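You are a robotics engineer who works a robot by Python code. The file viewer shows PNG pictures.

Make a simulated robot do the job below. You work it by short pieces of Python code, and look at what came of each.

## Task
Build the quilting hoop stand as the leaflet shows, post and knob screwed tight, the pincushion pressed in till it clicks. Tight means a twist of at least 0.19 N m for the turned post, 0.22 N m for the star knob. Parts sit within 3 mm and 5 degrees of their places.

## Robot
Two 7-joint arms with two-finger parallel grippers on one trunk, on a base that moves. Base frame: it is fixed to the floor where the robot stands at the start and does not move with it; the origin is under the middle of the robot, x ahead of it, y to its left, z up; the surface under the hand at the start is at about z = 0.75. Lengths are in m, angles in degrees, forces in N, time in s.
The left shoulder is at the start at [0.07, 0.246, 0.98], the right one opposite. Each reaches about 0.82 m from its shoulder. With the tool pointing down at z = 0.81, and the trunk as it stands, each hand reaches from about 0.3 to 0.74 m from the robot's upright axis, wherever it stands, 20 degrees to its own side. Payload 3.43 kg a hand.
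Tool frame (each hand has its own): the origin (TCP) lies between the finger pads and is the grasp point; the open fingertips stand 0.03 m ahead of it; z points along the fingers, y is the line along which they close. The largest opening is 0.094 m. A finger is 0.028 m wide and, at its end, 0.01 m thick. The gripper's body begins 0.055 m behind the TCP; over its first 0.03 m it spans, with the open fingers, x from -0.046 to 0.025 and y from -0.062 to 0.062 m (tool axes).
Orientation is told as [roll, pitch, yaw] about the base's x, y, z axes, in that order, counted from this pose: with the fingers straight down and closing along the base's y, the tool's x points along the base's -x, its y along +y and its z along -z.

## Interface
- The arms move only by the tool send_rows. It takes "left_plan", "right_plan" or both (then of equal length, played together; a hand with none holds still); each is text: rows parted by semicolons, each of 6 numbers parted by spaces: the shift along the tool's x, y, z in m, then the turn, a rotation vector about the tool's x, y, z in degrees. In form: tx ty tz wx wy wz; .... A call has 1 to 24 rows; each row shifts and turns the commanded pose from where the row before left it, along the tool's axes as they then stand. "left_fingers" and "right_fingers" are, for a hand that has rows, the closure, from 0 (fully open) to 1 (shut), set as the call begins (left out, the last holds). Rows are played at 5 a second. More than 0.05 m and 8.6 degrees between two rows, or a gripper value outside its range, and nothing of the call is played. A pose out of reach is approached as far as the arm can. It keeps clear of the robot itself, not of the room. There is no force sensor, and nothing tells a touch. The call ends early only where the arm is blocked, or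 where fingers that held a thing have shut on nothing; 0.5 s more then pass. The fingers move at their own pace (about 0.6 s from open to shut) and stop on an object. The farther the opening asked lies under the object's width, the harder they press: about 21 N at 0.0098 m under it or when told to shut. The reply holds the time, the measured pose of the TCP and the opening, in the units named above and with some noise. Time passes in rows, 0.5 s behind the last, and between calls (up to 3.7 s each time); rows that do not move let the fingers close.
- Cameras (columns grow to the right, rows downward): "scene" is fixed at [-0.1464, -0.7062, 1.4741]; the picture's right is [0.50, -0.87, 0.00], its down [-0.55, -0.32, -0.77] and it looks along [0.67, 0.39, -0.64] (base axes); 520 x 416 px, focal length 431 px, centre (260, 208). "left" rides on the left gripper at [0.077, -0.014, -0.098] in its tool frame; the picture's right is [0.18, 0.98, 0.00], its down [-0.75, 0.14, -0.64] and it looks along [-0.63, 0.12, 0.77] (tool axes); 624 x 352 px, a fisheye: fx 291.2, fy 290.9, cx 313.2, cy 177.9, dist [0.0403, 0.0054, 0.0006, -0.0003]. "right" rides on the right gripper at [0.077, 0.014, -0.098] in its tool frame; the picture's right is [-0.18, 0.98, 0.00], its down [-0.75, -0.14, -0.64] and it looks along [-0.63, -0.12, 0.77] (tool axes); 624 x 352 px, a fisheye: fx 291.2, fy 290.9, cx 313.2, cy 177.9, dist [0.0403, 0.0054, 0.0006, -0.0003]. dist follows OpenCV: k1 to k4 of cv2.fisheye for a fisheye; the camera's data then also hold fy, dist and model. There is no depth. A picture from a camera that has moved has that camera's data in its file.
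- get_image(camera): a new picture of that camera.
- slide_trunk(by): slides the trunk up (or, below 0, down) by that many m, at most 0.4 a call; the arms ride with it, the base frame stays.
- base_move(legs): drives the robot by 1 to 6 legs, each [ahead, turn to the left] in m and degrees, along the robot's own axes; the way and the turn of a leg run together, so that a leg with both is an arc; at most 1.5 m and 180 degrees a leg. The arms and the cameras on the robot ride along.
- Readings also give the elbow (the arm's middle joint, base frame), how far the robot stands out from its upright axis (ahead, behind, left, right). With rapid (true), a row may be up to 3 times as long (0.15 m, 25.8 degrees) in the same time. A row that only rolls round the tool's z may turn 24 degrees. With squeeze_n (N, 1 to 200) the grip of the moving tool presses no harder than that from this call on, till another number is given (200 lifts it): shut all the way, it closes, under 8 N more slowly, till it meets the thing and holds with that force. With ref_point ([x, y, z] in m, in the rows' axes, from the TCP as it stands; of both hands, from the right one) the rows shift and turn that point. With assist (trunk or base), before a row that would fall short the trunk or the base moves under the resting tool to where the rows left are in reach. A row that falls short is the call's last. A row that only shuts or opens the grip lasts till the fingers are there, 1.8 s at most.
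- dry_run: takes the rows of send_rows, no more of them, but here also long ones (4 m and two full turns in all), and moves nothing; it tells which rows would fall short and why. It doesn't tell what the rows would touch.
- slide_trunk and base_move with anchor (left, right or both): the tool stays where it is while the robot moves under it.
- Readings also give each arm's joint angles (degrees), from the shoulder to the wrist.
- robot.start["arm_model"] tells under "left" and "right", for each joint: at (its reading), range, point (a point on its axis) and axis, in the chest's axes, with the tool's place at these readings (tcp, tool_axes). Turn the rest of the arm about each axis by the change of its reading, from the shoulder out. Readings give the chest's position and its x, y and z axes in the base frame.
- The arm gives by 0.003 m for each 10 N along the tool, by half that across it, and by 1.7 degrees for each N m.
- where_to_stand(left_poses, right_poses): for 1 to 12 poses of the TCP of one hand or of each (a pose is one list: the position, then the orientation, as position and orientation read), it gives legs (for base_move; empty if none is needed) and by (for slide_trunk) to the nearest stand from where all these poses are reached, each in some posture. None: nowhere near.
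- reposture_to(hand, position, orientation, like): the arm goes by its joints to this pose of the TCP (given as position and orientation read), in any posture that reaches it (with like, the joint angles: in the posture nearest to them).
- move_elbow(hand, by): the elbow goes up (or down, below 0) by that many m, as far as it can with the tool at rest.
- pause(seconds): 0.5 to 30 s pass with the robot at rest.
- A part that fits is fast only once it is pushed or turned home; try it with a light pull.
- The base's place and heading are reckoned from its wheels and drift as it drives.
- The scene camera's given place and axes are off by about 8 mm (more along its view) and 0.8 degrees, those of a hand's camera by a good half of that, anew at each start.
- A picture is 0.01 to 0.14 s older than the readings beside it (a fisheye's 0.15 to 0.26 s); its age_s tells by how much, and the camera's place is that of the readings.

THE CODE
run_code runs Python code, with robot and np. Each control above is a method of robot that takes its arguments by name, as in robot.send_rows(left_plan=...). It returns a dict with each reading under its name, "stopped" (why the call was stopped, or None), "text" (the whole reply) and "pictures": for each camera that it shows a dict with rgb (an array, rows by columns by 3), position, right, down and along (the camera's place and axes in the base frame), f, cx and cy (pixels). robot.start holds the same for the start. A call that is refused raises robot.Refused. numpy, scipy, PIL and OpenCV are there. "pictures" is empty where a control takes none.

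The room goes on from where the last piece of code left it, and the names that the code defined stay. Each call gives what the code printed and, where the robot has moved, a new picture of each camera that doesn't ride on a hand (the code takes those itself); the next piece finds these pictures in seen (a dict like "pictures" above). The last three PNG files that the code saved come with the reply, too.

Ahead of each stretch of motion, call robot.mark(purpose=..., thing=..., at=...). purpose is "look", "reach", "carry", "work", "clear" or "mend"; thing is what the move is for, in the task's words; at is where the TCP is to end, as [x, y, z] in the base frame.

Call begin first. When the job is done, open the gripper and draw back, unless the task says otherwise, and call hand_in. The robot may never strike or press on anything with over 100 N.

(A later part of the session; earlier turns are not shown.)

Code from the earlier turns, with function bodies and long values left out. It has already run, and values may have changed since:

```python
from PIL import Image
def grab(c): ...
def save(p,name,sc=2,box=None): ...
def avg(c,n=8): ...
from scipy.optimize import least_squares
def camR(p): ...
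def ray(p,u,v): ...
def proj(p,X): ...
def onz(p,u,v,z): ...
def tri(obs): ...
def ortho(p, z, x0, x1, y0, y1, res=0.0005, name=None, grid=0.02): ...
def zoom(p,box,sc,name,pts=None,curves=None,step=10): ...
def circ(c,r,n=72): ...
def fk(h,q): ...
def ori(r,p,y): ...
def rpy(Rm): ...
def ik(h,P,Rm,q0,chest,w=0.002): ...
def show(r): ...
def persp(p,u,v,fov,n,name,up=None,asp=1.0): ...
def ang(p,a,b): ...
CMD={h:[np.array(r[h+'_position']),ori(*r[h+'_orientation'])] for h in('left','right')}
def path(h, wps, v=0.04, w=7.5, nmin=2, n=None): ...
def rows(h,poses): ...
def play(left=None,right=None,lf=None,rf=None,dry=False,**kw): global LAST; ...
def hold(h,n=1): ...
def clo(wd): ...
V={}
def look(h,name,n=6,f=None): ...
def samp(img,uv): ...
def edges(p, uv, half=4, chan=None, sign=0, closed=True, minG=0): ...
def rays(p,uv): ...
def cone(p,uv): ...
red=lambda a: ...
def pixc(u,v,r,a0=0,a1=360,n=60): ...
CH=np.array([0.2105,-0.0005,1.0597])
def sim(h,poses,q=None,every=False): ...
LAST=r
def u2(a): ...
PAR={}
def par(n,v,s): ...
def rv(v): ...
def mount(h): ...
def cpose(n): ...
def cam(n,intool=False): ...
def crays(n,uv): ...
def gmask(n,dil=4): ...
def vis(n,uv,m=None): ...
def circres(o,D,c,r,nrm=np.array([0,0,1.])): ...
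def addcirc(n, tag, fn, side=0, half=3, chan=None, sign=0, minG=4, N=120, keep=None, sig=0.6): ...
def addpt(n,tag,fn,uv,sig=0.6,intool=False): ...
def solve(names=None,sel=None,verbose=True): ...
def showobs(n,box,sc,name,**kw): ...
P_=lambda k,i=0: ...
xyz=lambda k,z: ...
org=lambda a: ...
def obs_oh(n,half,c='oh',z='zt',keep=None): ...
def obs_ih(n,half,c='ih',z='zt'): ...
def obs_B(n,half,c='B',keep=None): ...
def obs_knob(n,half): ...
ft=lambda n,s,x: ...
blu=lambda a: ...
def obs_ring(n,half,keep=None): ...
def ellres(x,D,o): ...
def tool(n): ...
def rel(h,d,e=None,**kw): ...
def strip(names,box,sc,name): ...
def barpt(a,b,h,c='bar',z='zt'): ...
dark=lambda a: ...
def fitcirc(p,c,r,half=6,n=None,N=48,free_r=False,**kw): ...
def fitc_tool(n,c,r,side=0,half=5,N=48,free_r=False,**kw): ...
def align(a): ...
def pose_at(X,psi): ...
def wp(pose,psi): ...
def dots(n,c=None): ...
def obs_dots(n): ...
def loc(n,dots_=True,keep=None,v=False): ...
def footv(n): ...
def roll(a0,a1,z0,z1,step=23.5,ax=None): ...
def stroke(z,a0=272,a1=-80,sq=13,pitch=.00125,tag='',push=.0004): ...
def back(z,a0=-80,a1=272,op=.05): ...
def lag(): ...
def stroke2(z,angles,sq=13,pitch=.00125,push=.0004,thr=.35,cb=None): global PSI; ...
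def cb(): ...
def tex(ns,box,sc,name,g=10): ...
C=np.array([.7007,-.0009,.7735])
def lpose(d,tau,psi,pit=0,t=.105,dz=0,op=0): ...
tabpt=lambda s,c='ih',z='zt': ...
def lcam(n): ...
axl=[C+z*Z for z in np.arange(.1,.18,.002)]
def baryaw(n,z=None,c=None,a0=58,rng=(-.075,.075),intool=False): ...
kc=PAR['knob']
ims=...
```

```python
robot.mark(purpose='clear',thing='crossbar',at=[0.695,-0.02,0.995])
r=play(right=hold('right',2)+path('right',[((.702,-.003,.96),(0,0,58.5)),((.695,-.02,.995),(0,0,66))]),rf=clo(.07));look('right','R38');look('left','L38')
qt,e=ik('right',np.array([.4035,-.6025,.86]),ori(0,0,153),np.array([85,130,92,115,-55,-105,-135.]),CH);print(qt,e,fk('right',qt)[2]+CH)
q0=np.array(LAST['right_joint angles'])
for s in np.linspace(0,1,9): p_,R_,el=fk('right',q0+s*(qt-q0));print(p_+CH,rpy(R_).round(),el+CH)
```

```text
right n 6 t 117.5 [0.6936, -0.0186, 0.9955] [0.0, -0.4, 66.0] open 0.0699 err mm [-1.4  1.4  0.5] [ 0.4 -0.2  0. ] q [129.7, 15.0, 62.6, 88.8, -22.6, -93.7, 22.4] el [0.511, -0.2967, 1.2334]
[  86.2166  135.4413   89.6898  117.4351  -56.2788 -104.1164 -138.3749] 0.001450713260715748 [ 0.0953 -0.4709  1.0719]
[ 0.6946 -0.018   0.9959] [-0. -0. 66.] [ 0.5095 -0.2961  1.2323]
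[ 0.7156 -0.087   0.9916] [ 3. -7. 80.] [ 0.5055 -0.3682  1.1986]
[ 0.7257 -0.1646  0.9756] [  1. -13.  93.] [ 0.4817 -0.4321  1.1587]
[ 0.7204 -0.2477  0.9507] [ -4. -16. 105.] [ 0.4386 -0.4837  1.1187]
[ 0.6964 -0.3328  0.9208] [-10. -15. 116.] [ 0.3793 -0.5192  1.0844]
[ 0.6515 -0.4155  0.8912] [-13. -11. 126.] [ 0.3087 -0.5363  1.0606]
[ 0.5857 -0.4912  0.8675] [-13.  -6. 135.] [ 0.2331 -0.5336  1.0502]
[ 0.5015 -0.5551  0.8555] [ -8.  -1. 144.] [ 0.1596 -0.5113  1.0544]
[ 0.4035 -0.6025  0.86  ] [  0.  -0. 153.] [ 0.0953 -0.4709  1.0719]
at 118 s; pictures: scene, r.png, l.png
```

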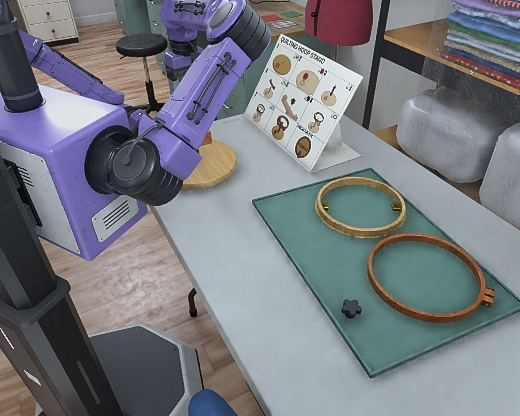

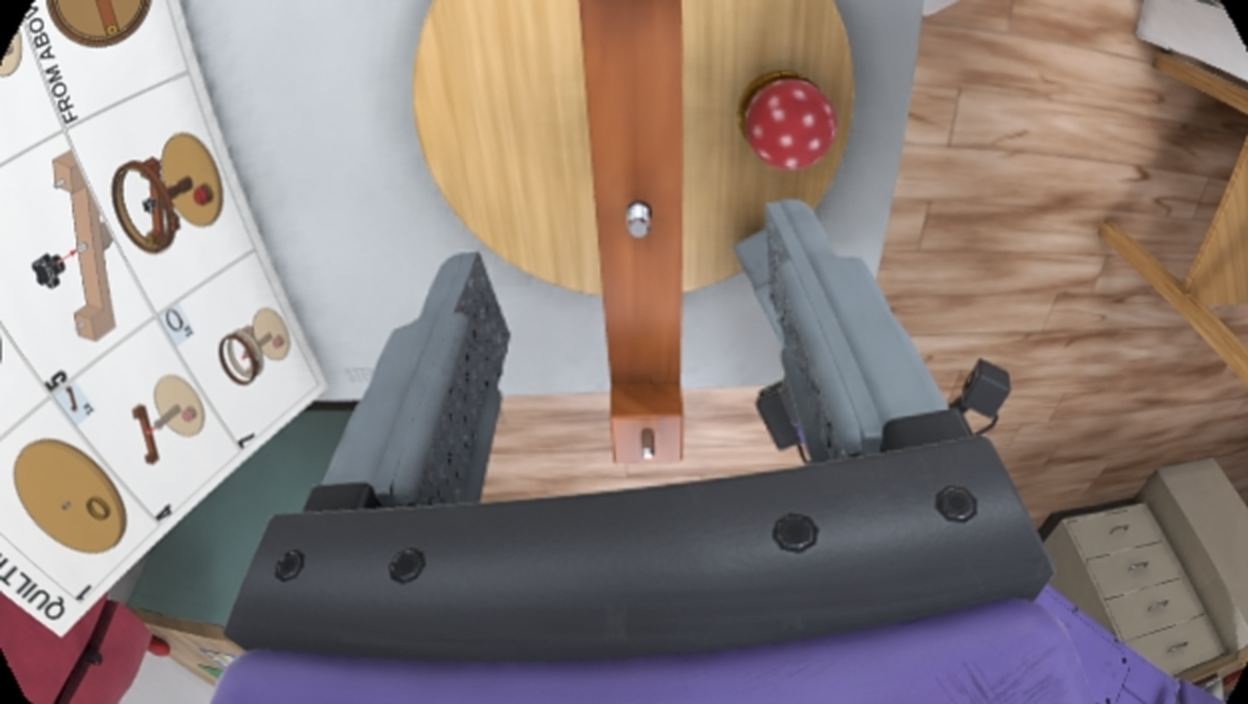

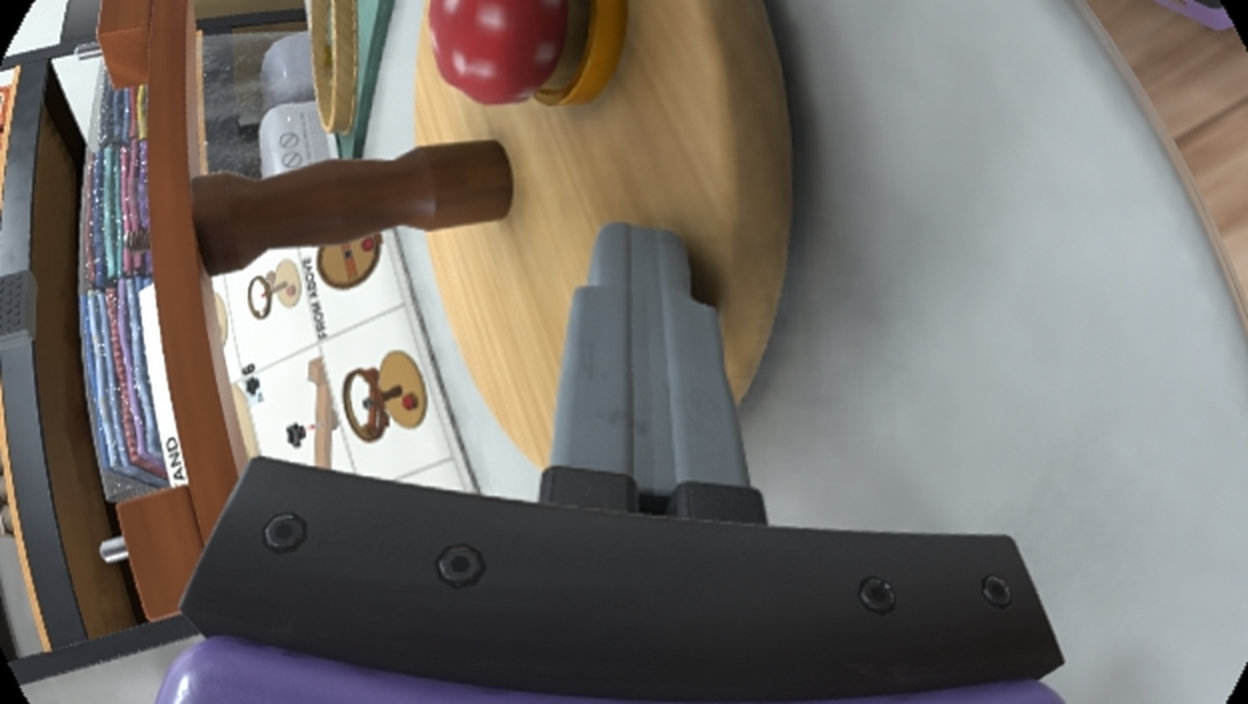

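```python
robot.mark(purpose='reach',thing='star knob',at=[0.403,-0.601,0.797])
r=robot.reposture_to(hand='right',position=[.4035,-.6015,.86],orientation=[0,0,153],like=[float(x) for x in qt]);LAST=r;show(r)
CMD['right']=[np.array([.4035,-.6015,.86]),ori(0,0,153)]
look('right','R39')
def kortho(n,c,z,name=None): return ortho(cam(n),z,c[0]-.03,c[0]+.03,c[1]-.03,c[1]+.03,.0001,name,.01)
kortho('R39',kc,P_('zt')+.0253,'a.png');
```

```text
{'stopped': None, 'time': 121.6, 'left_position': [0.6821, 0.1231, 0.7979], 'left_orientation': [-56.8, -0.2, -0.5], 'left_opening': 0.0001, 'left_joint angles': [116.4, 42.4, 28.0, 103.7, 27.4, -42.5, -21.8], 'left_elbow': [0.4915, 0.433, 1.1345], 'right_position': [0.4027, -0.6022, 0.8599], 'right_orientation': [-0.1, -0.1, 153.0], 'right_opening': 0.0699, 'right_joint angles': [85.2, 135.5, 90.2, 117.5, -56.0, -103.4, -138.7], 'right_elbow': [0.0948, -0.4685, 1.0753], 'trunk travel left (down, up)': [-0.64, 0.2], 'robot x, y, heading': [0.2123, -0.0031, -0.4], 'chest position': [0.2107, 0.0, 1.0597]}
at 122 s; pictures: scene, r.png, a.png
```

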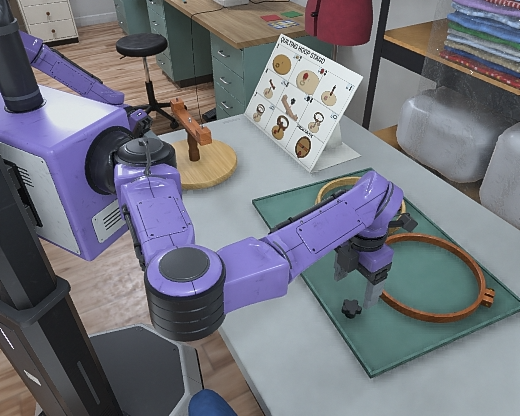

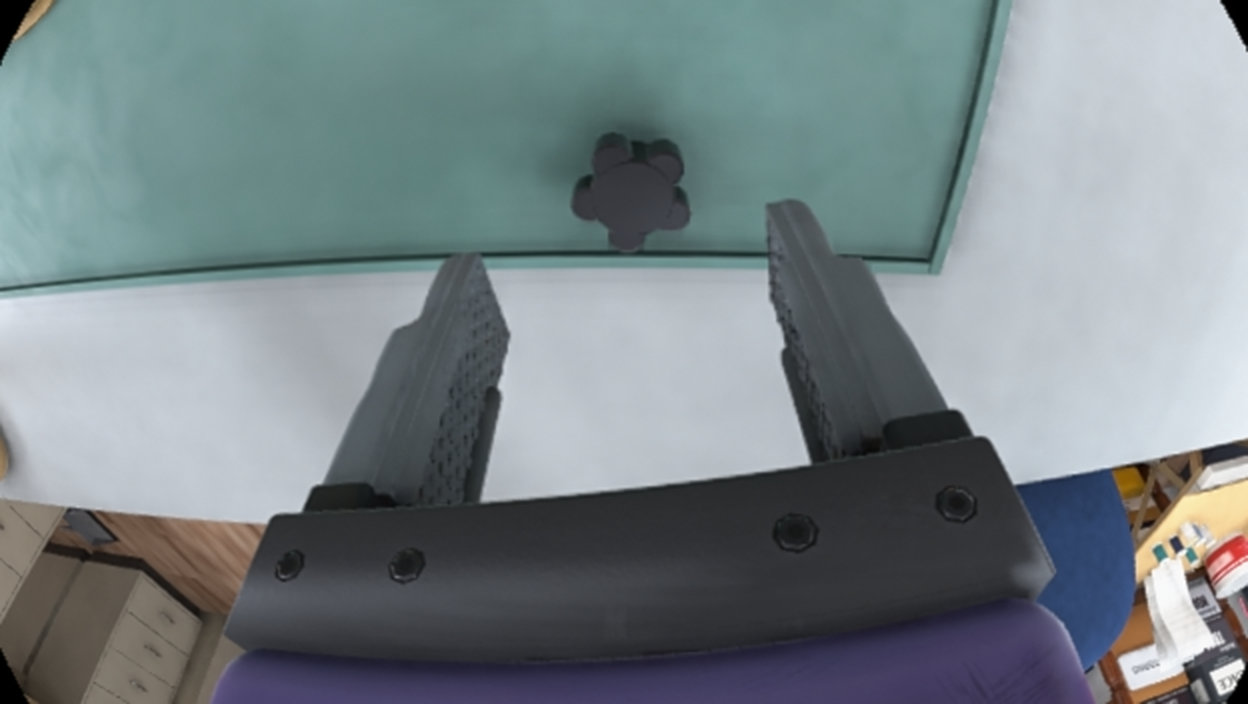

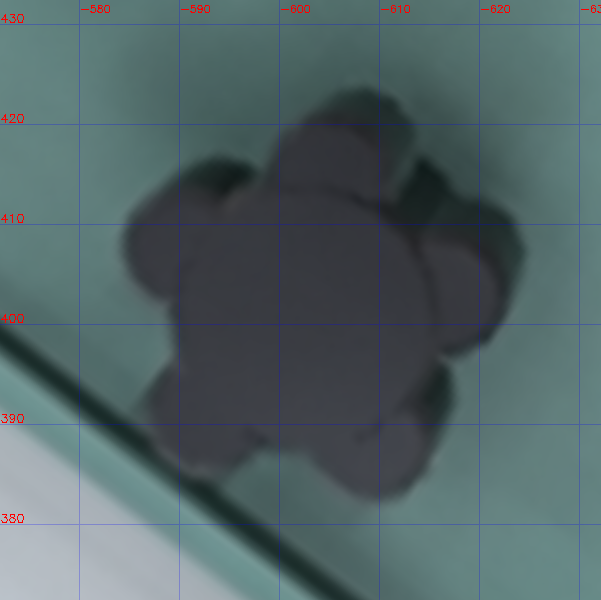

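```python
r=play(right=path('right',[((.4023,-.6005,.822),(0,0,153))],v=.025),rf=clo(.062));look('right','R40')
def kmask(n,c,z):
    im=ortho(cam(n),z,c[0]-.04,c[0]+.04,c[1]-.04,c[1]+.04,.0002,None,0).astype(float);m=(im[...,1]-im[...,0]<10)&(im[...,1]<75)
    return m[135:265,135:265].mean()
f=kmask('R40',kc,P_('zt')+.0253);print(f)
if f>.85:
    r=play(right=path('right',[((.4023,-.6005,.7965),(0,0,153))],v=.02));look('right','R41')
    kortho('R41',kc,P_('zt')+.0253,'a.png')
```

```text
right n 3 t 122.8 [0.4007, -0.5988, 0.8231] [0.0, -0.1, 153.0] open 0.0619 err mm [-1.6  1.7  1.1] [0.  0.1 0. ] q [87.3, 135.2, 83.1, 117.5, -62.5, -97.8, -140.8] el [0.0946, -0.4721, 1.0631]
0.9931952662721893
right n 3 t 123.9 [0.4026, -0.6013, 0.7957] [0.0, -0.1, 153.0] open 0.0619 err mm [ 0.3 -0.8 -0.8] [0.  0.1 0. ] q [88.6, 134.0, 78.2, 116.2, -66.8, -93.6, -142.4] el [0.0989, -0.4779, 1.0571]
at 124 s; pictures: scene, r.png, a.png
```

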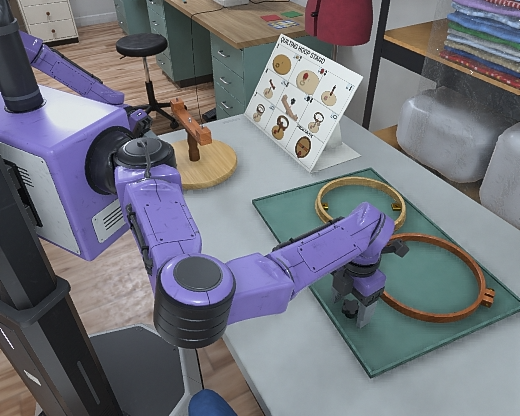

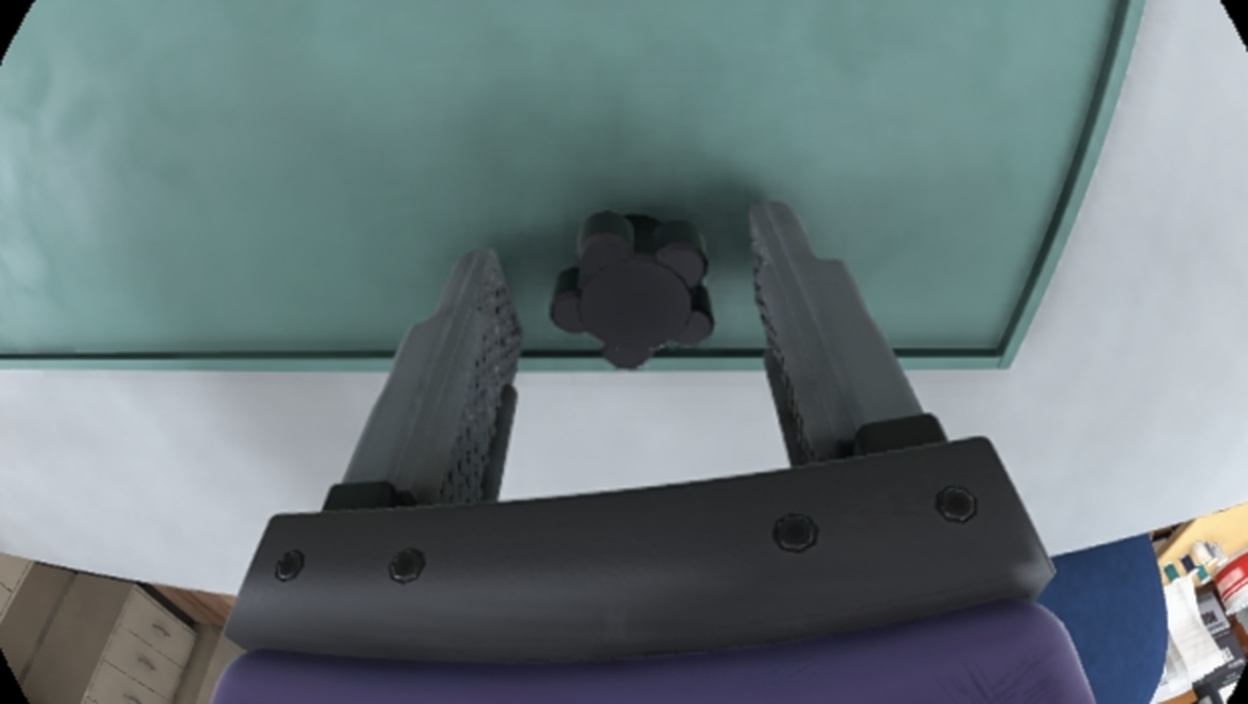

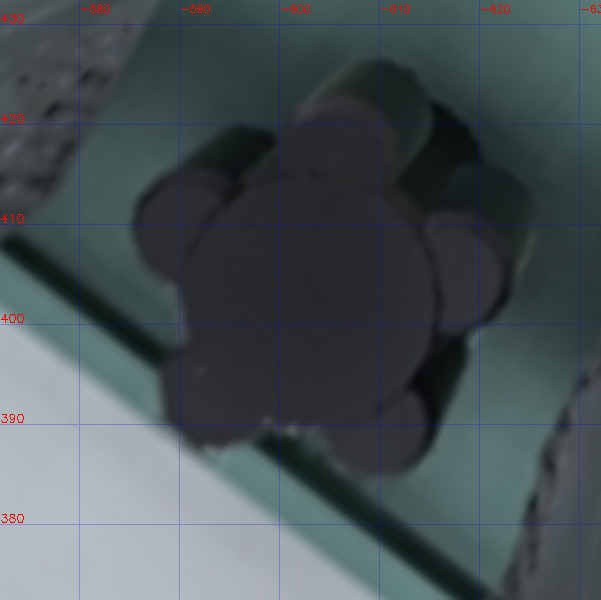

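```python
r=play(right=hold('right'),rf=1.0);look('right','R42',f='a.png');assert .034<r['right_opening']<.039
robot.mark(purpose='carry',thing='star knob',at=[0.701,-0.001,0.94])
pr=path('right',[((.406,-.595,.86),(0,0,157)),((.56,-.36,.98),(0,0,203)),((.675,-.1,1.0),(0,0,252)),((.7012,-.0025,.958),(0,0,272))],v=.038);print(len(pr));sim('right',pr)
r=play(right=pr);look('right','R43');look('left','L43',f='/tmp/l.bmp')
zoom(lcam('L43'),(0,80,110,165),10,'b.png',curves=[axl])
```

```text
right n 1 t 124.9 [0.4025, -0.6014, 0.7956] [0.0, -0.1, 153.0] open 0.0375 err mm [ 0.2 -0.9 -0.9] [0.  0.1 0. ] q [88.7, 134.0, 78.2, 116.2, -66.8, -93.6, -142.5] el [0.0989, -0.4779, 1.0571]
22
end [  75.   10.  122.   87.  -36. -162. -131.] 0.0 [ 0.5644 -0.2718  1.0013]
right n 22 t 130.1 [0.6994, -0.0021, 0.9588] [0.0, 0.1, -87.9] open 0.0375 err mm [-1.8  0.4  0.8] [0.1 0.  0.1] q [85.0, 14.7, 110.2, 87.2, -42.6, -139.3, -148.0] el [0.5642, -0.2938, 1.0431]
at 130 s; pictures: scene, a.png, r.png, b.png
```

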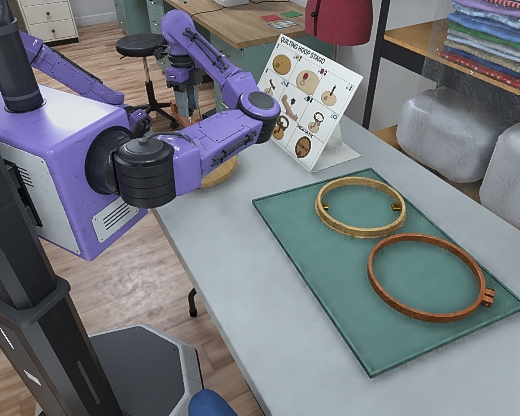

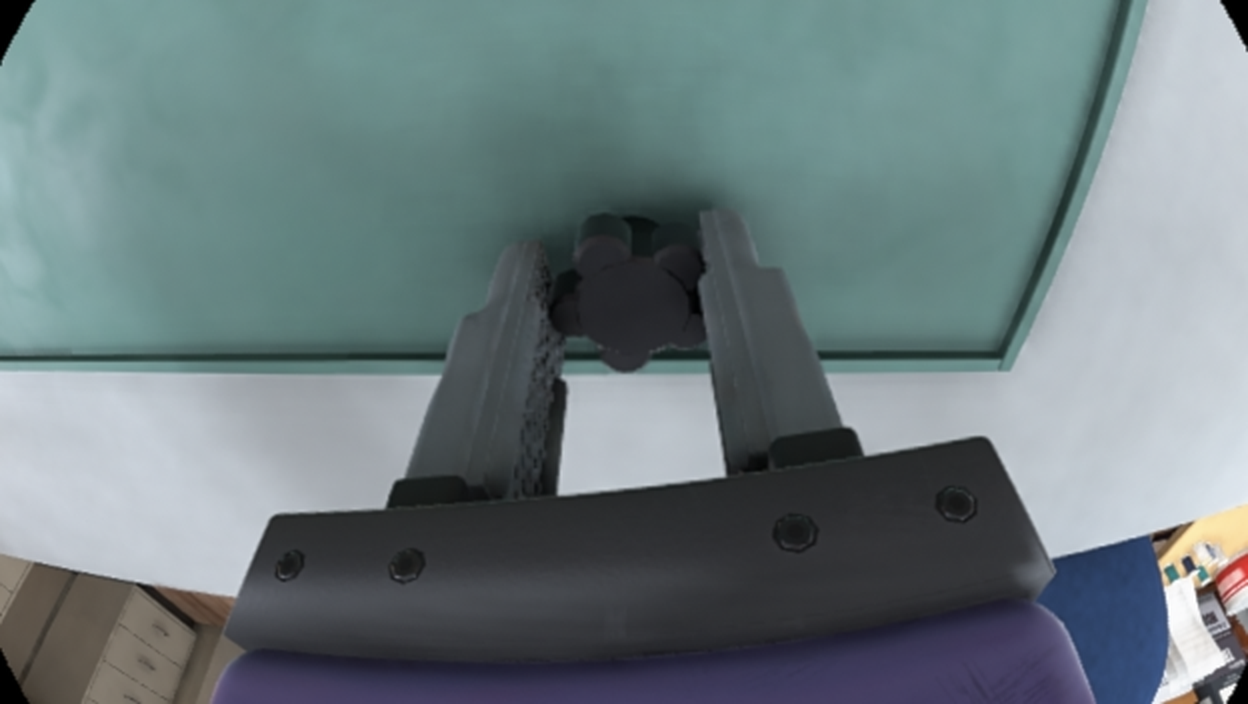

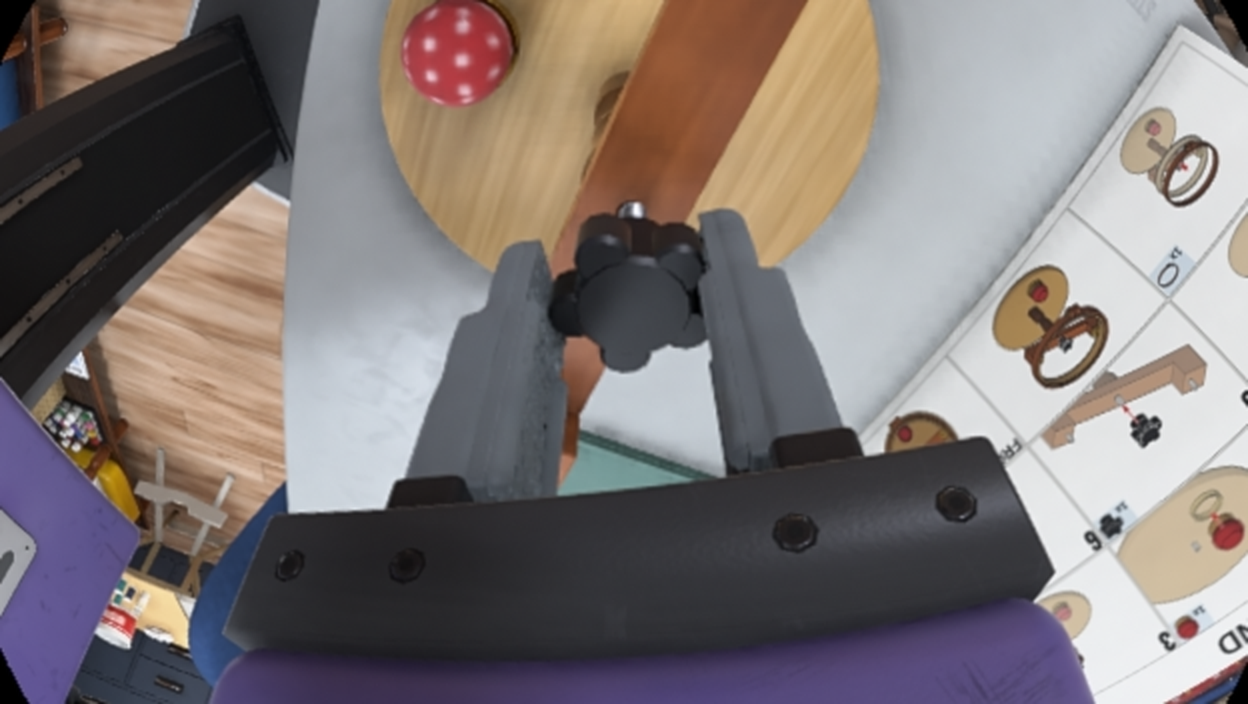

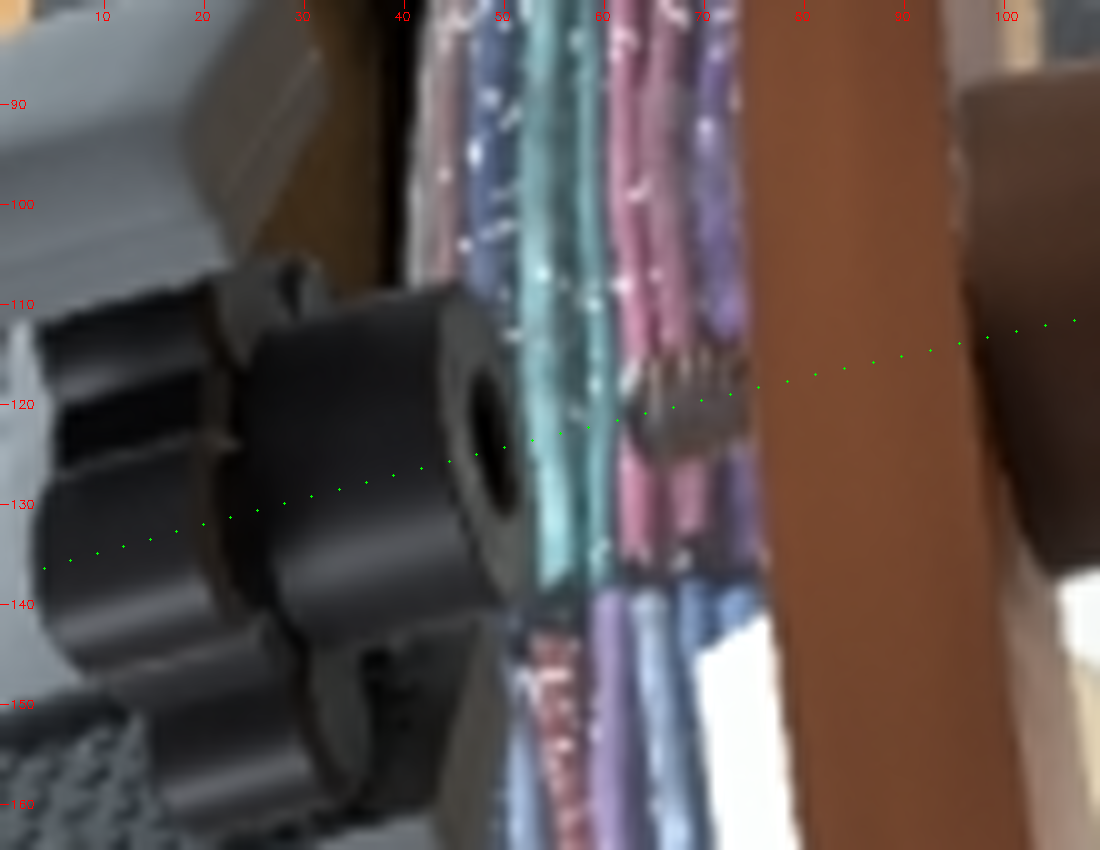

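```python
P,Q=loc('R43',v=True,keep=lambda uv,X:(uv[:,1]<125));kt=fitc_tool('R43',[0,.001,.013],.0128,half=3,free_r=True)
kb=np.r_[kt[:2],.0388];print('knob bottom',P+Q@kb,P-CMD['right'][0],rpy(Q),baryaw('R43'))
p=cam('R43');p['rgb']=255*(p['rgb']/255)**.6
zoom(p,(265,85,365,195),10,'a.png',curves=[circ(xyz('B',.897),.0037,24),circ(kb,.011)@Q.T+P,circ(kt,.0128)@Q.T+P])
print(tri([(lcam('L43'),48.8,124),(cam('R43'),*proj(cam('R43'),P+Q@kb))]))
```

```text
[ 0.  -0.6 -0.  -1.9  0.9 -0.4] [('B_t', 45), ('dot0', 1), ('dot1', 1), ('dot2', 1), ('dot3', 1), ('dot5', 1), ('dot4', 1)]
fit [-0.0002  0.0011  0.013 ] 0.0128 0.29 47
knob bottom [ 0.7005 -0.0029  0.92  ] [-0.0018 -0.0002  0.0008] [ -0.0545  -0.007  -87.9225] [(np.float64(57.99), np.float64(-16.2), 42), (np.float64(58.13), np.float64(17.0), 31)]
(array([ 0.7009, -0.0032,  0.919 ]), [array([-0.3, -0.7]), array([ 0.8, -0.5])])
at 130 s; pictures: a.png
```

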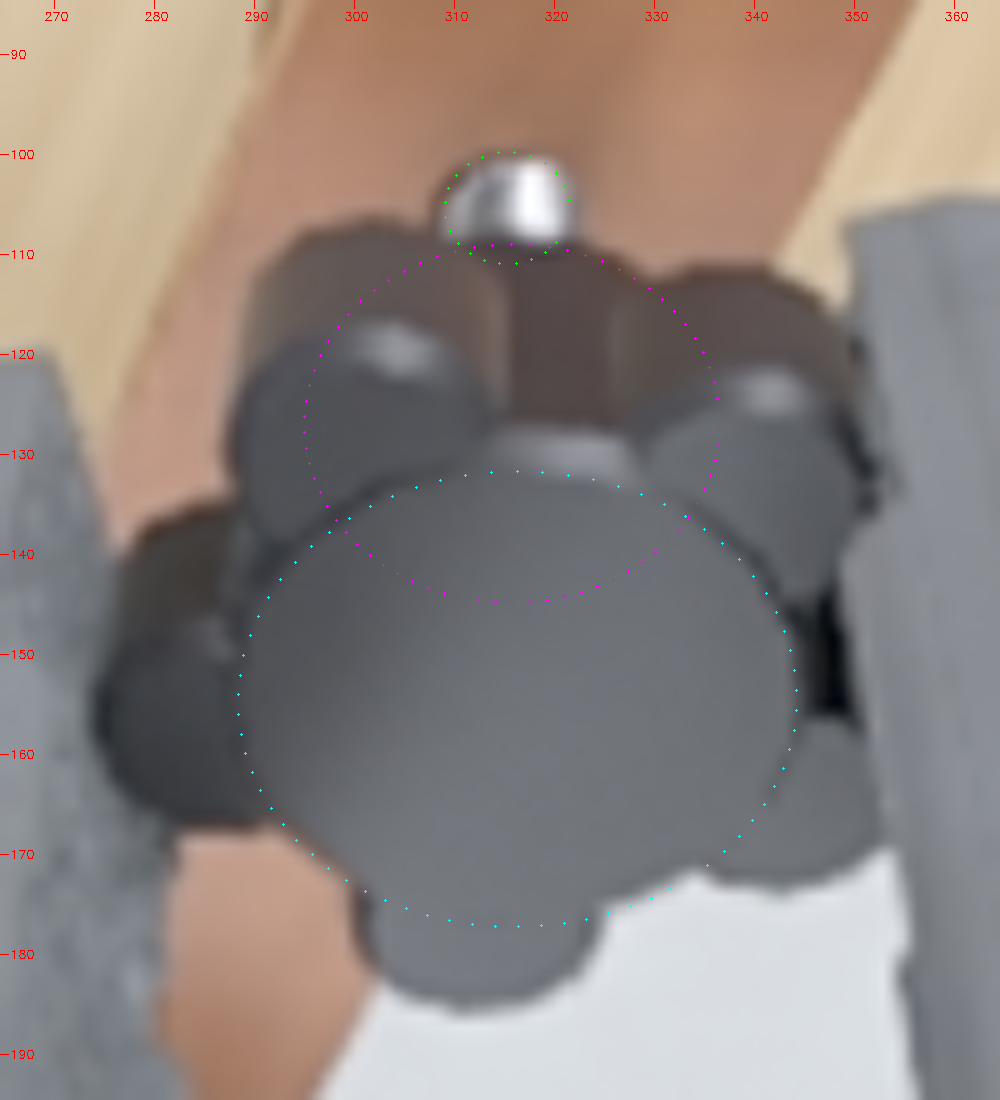

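```python
def kcheck(k):
    look('right','R'+k);look('left','L'+k,f='/tmp/l.bmp')
    P,Q=loc('R'+k);print('knob bottom',P+Q@kb,'off',P-CMD['right'][0],rpy(Q))
    zoom(lcam('L'+k),(0,80,110,165),9,'b.png',curves=[axl]);return P,Q
r=play(right=rel('right',[-.0002,.0019,-.0075],n=3));kcheck('44');
```

```text
right n 3 t 131.0 [0.7014, -0.0006, 0.9502] [-0.1, 0.2, -87.9] open 0.0375 err mm [ 0.4 -0.  -0.3] [0.2 0.1 0.1] q [83.9, 14.4, 110.2, 87.1, -44.0, -138.7, -148.6] el [0.5662, -0.2924, 1.0375]
knob bottom [ 0.7007 -0.0012  0.9124] off [-0.0011 -0.0005  0.0007] [ -0.3612   0.1937 -87.762 ]
at 131 s; pictures: scene, r.png, b.png
```

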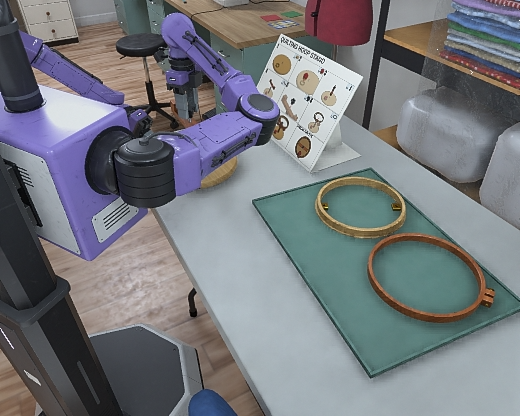

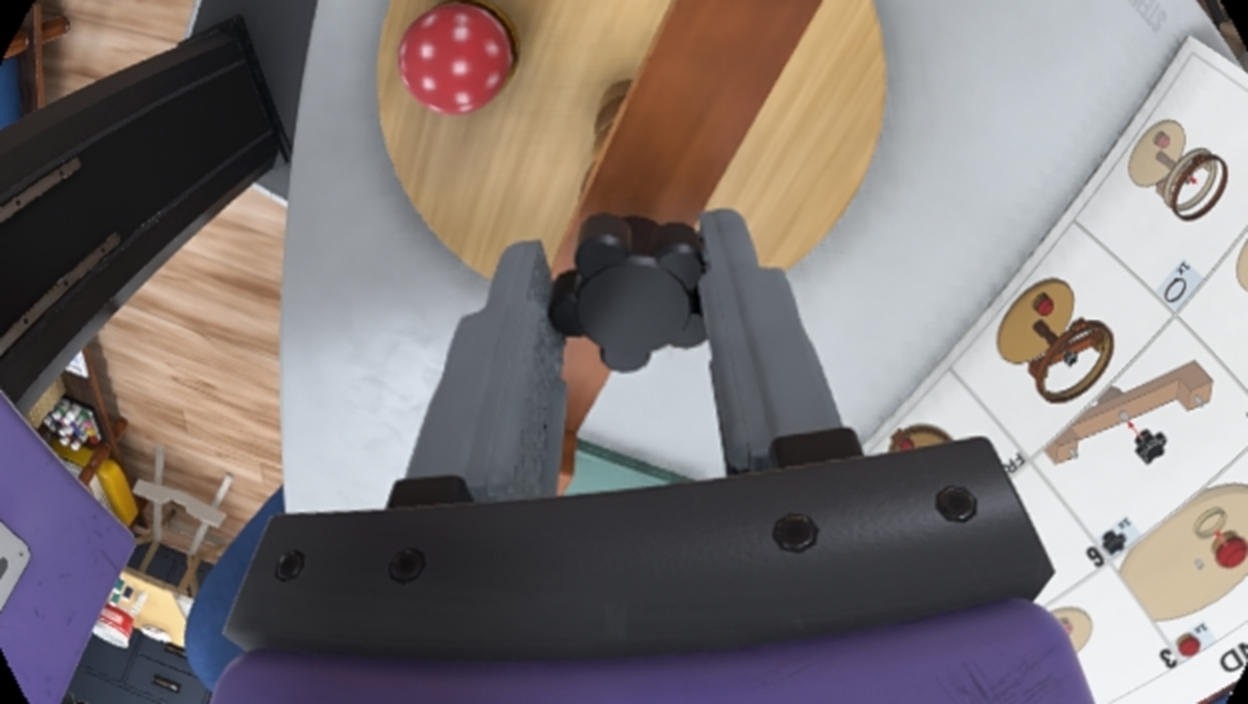

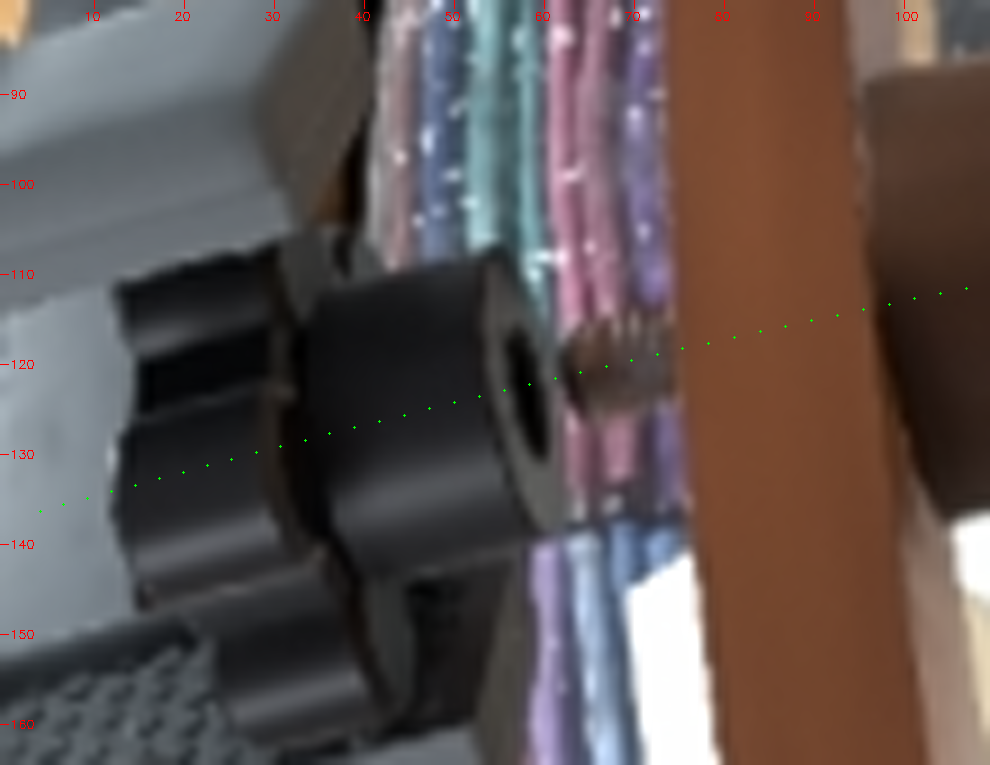

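```python
p0,Q0=CMD['right'];r=play(right=[(p0+[-.0004,-.0001,z],Q0) for z in(-.001,-.003,-.0055,-.008)]);kcheck('45');
```

```text
right n 4 t 132.1 [0.701, -0.0005, 0.9472] [0.2, 0.0, -87.9] open 0.0375 err mm [0.4 0.2 4.7] [ 0.  -0.2  0.1] q [82.4, 14.3, 111.3, 87.6, -45.0, -139.7, -147.9] el [0.5712, -0.2894, 1.034]
knob bottom [ 0.7006 -0.0009  0.9086] off [-0.0011 -0.0001  0.0049] [ -0.1066   0.0965 -87.7703]
at 132 s; pictures: scene, r.png, b.png
```

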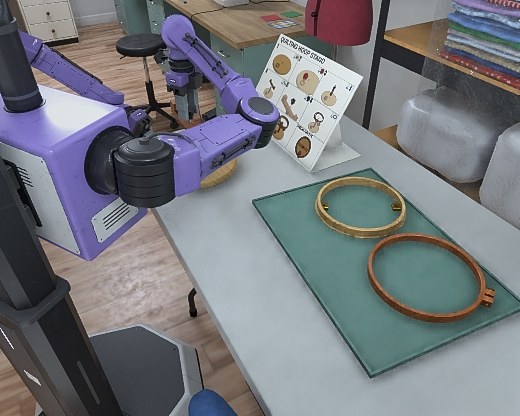

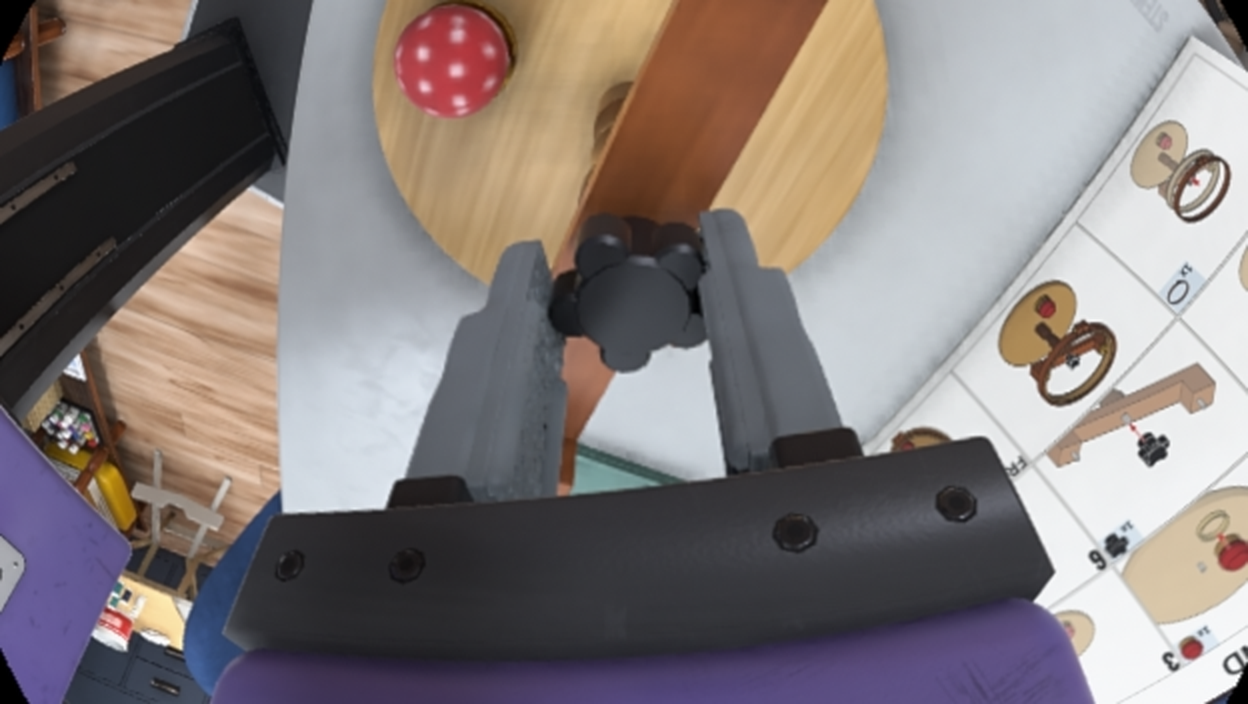

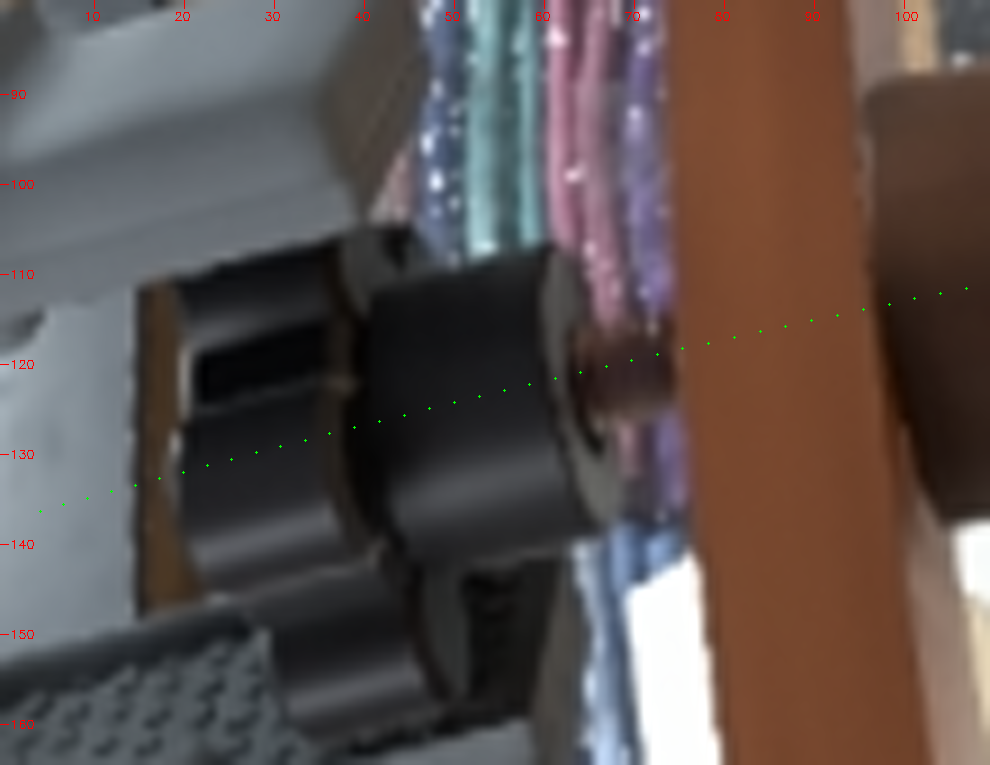

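```python
robot.mark(purpose='work',thing='star knob',at=[0.701,-0.001,0.936])
ko=np.array([-.0002,.0012,0]);KX=(CMD['right'][0]+CMD['right'][1]@ko-.0012*u2(25))[:2];print(KX)
def kpose(a,z): Q=ori(0,0,a);return (np.r_[KX,z]-Q@ko,Q)
r=play(right=[kpose(a,.944) for a in(272,268,261,253,246)]);kcheck('46');
```

```text
[ 0.7007 -0.0014]
right n 5 t 133.7 [0.7005, 0.0003, 0.9445] [0.1, 0.1, -114.0] open 0.0375 err mm [0.8 1.  0.5] [ 0.1 -0.1 -0. ] q [86.7, 15.9, 105.7, 88.0, -45.5, -132.1, -126.4] el [0.567, -0.2965, 1.0511]
knob bottom [ 0.6997 -0.0017  0.9059] off [-0.0009 -0.0005  0.0007] [  -0.1727    0.0753 -113.6356]
at 134 s; pictures: scene, r.png, b.png
```

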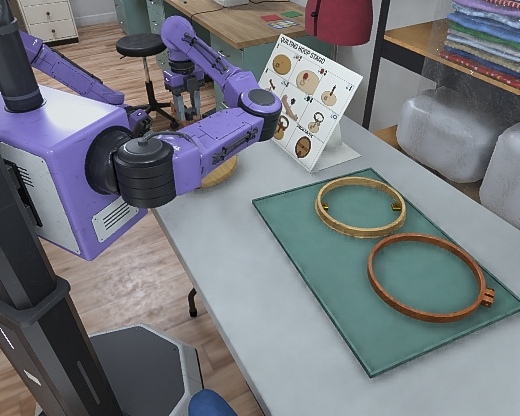

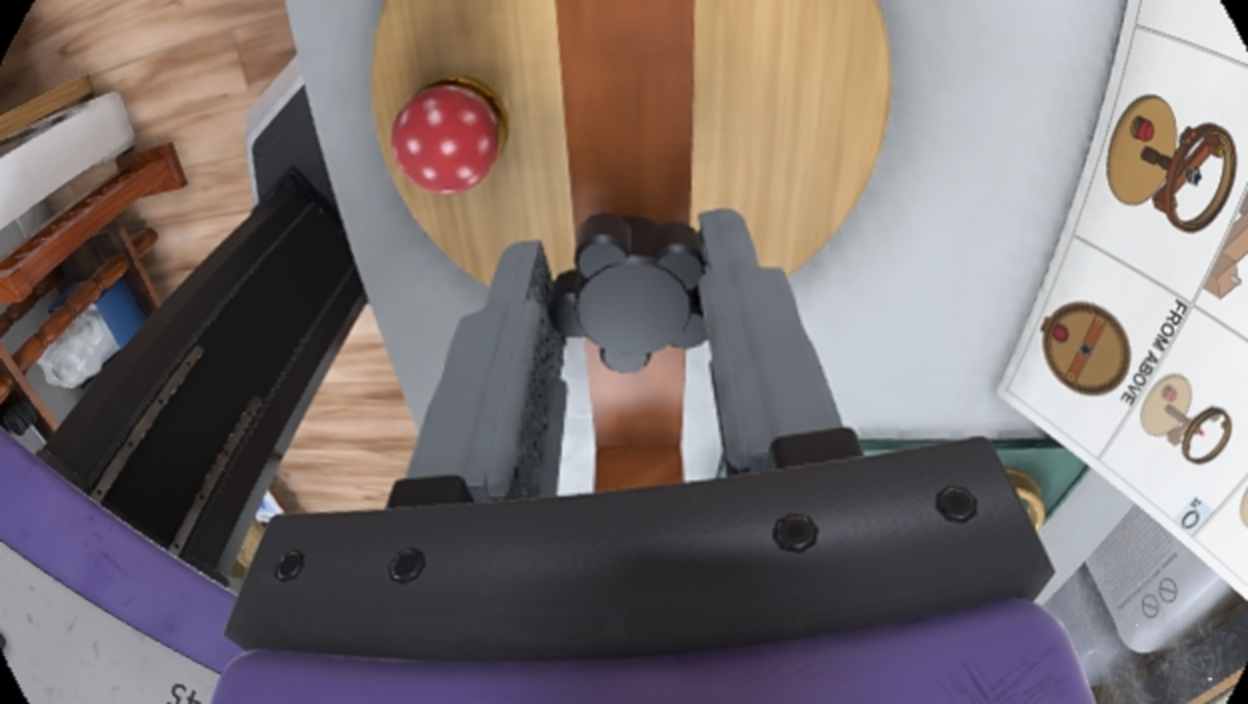

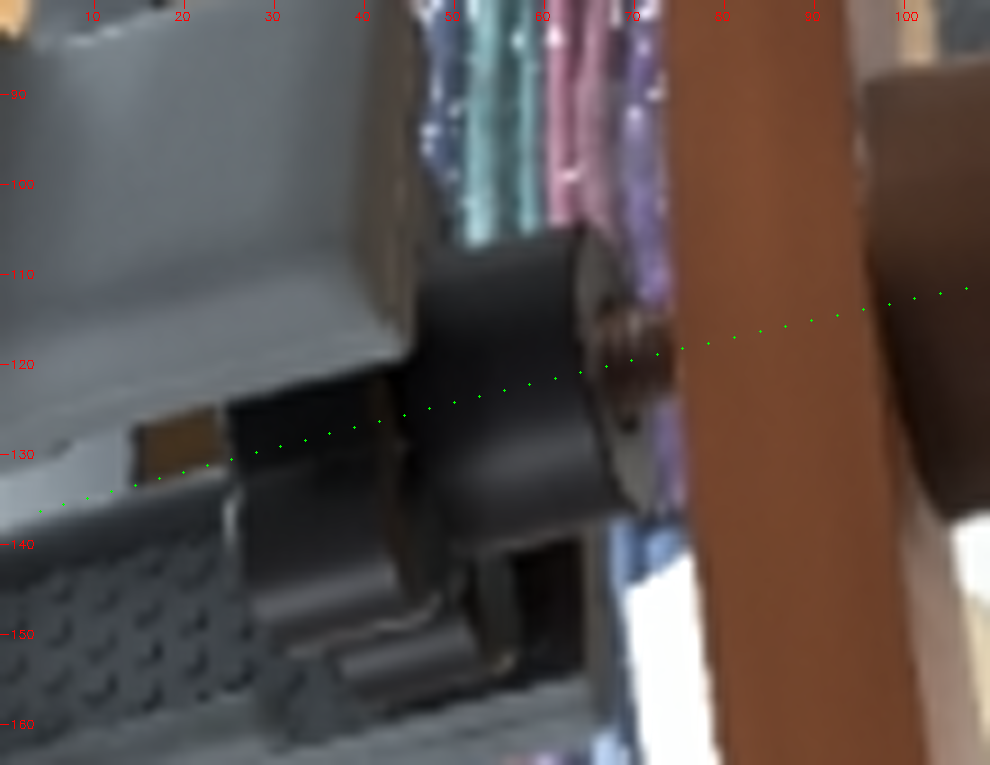

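```python
def kroll(a0,a1,z0,z1,step=20):
    n=int(np.ceil(abs(a1-a0)/step+1));sp=np.ones(n);sp[0]=sp[-1]=.5;u=np.cumsum(sp)/sp.sum()
    return [kpose(a0+(a1-a0)*s,z0+(z1-z0)*s) for s in u]
r=play(right=[kpose(a,z) for a,z in zip([240,230,218,204,190,176,162,150,142],[.943,.9415,.940,.9385,.938,.938,.938,.938,.938])]);kcheck('47');
```

```text
right n 9 t 136.0 [0.7013, -0.0012, 0.9408] [-0.1, 0.0, 141.9] open 0.0375 err mm [-0.3 -0.7  2.8] [ 0.1 -0.1 -0.1] q [103.8, 17.3, 85.1, 87.4, -41.7, -109.1, -37.2] el [0.5564, -0.3088, 1.1264]
knob bottom [ 0.7005 -0.0007  0.9022] off [-0.0003  0.0004  0.003 ] [ -0.3071  -0.1611 141.8996]
at 136 s; pictures: scene, r.png, b.png
```

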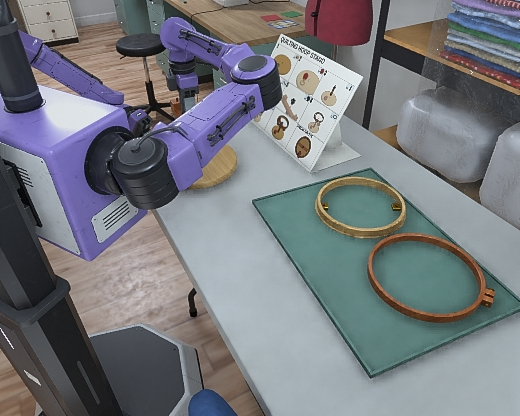

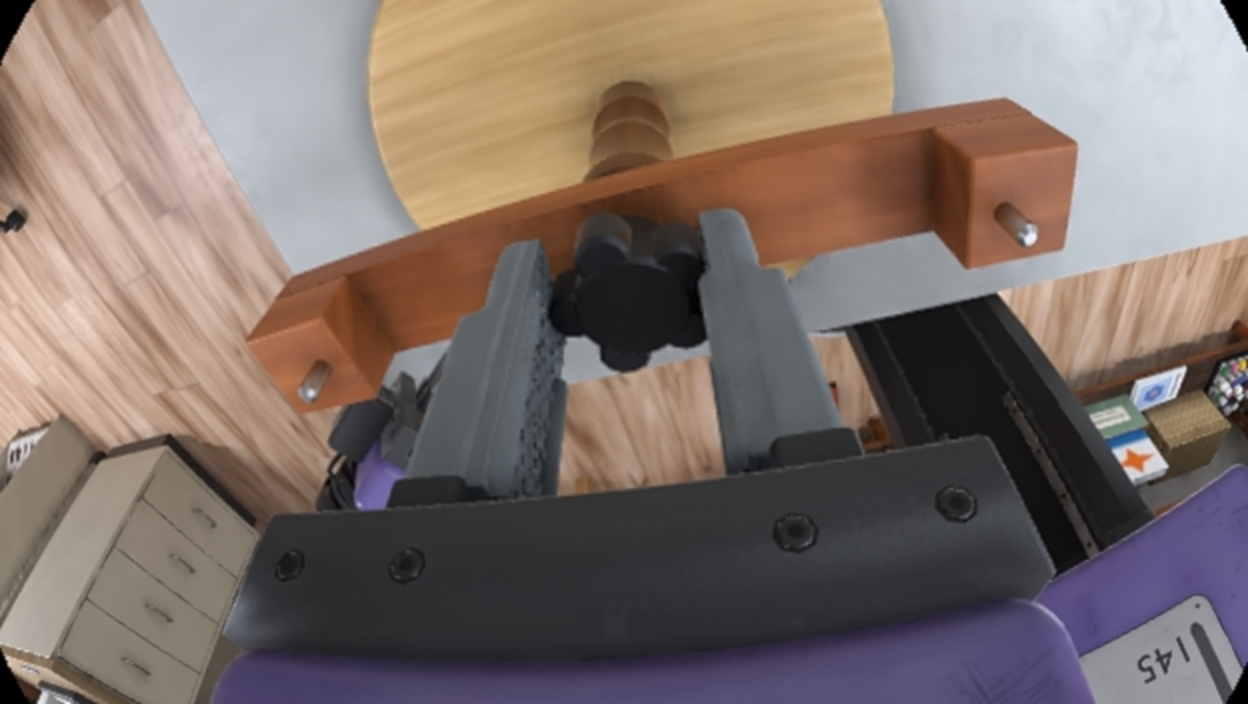

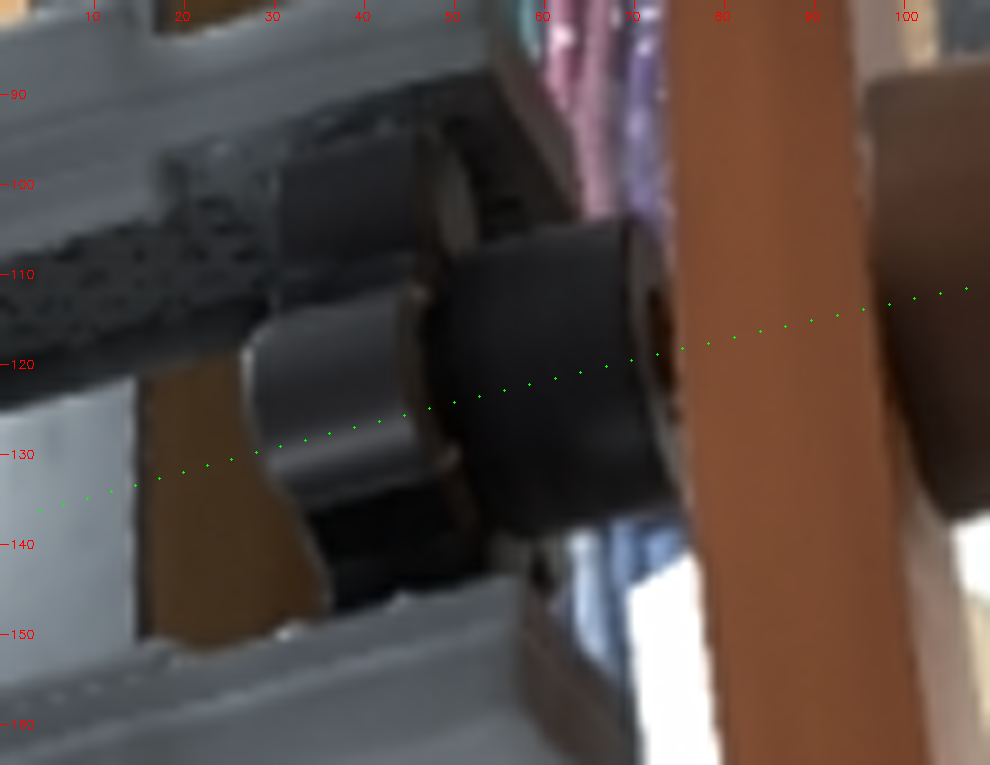

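```python
pr=kroll(142,-88,.9385,.9382);q=sim('right',pr);assert q[6]<168
r=play(right=pr);kcheck('48')
def ktop(n):
    # underside of the lobes / top of the hub as the left camera sees them
    g=V[n]['rgb'].mean(2);return g
strip(['L45','L47','L48'],(20,90,100,160),6,'a.png')
```

```text
end [142.  -5.  37.  88.  -2. -70. 151.] 0.0 [ 0.4745 -0.2044  1.2726]
right n 13 t 139.1 [0.7017, -0.0015, 0.9409] [0.2, -0.1, -88.2] open 0.0375 err mm [ 2.2 -0.3  2.7] [-0.1 -0.2 -0.2] q [141.8, -3.8, 38.0, 88.3, -3.7, -70.9, 153.0] el [0.4783, -0.2105, 1.2704]
knob bottom [ 0.7006 -0.0027  0.9019] off [ 0.     -0.0013  0.0025] [ -0.0169   0.0206 -87.8329]
at 139 s; pictures: scene, r.png, b.png, a.png
```

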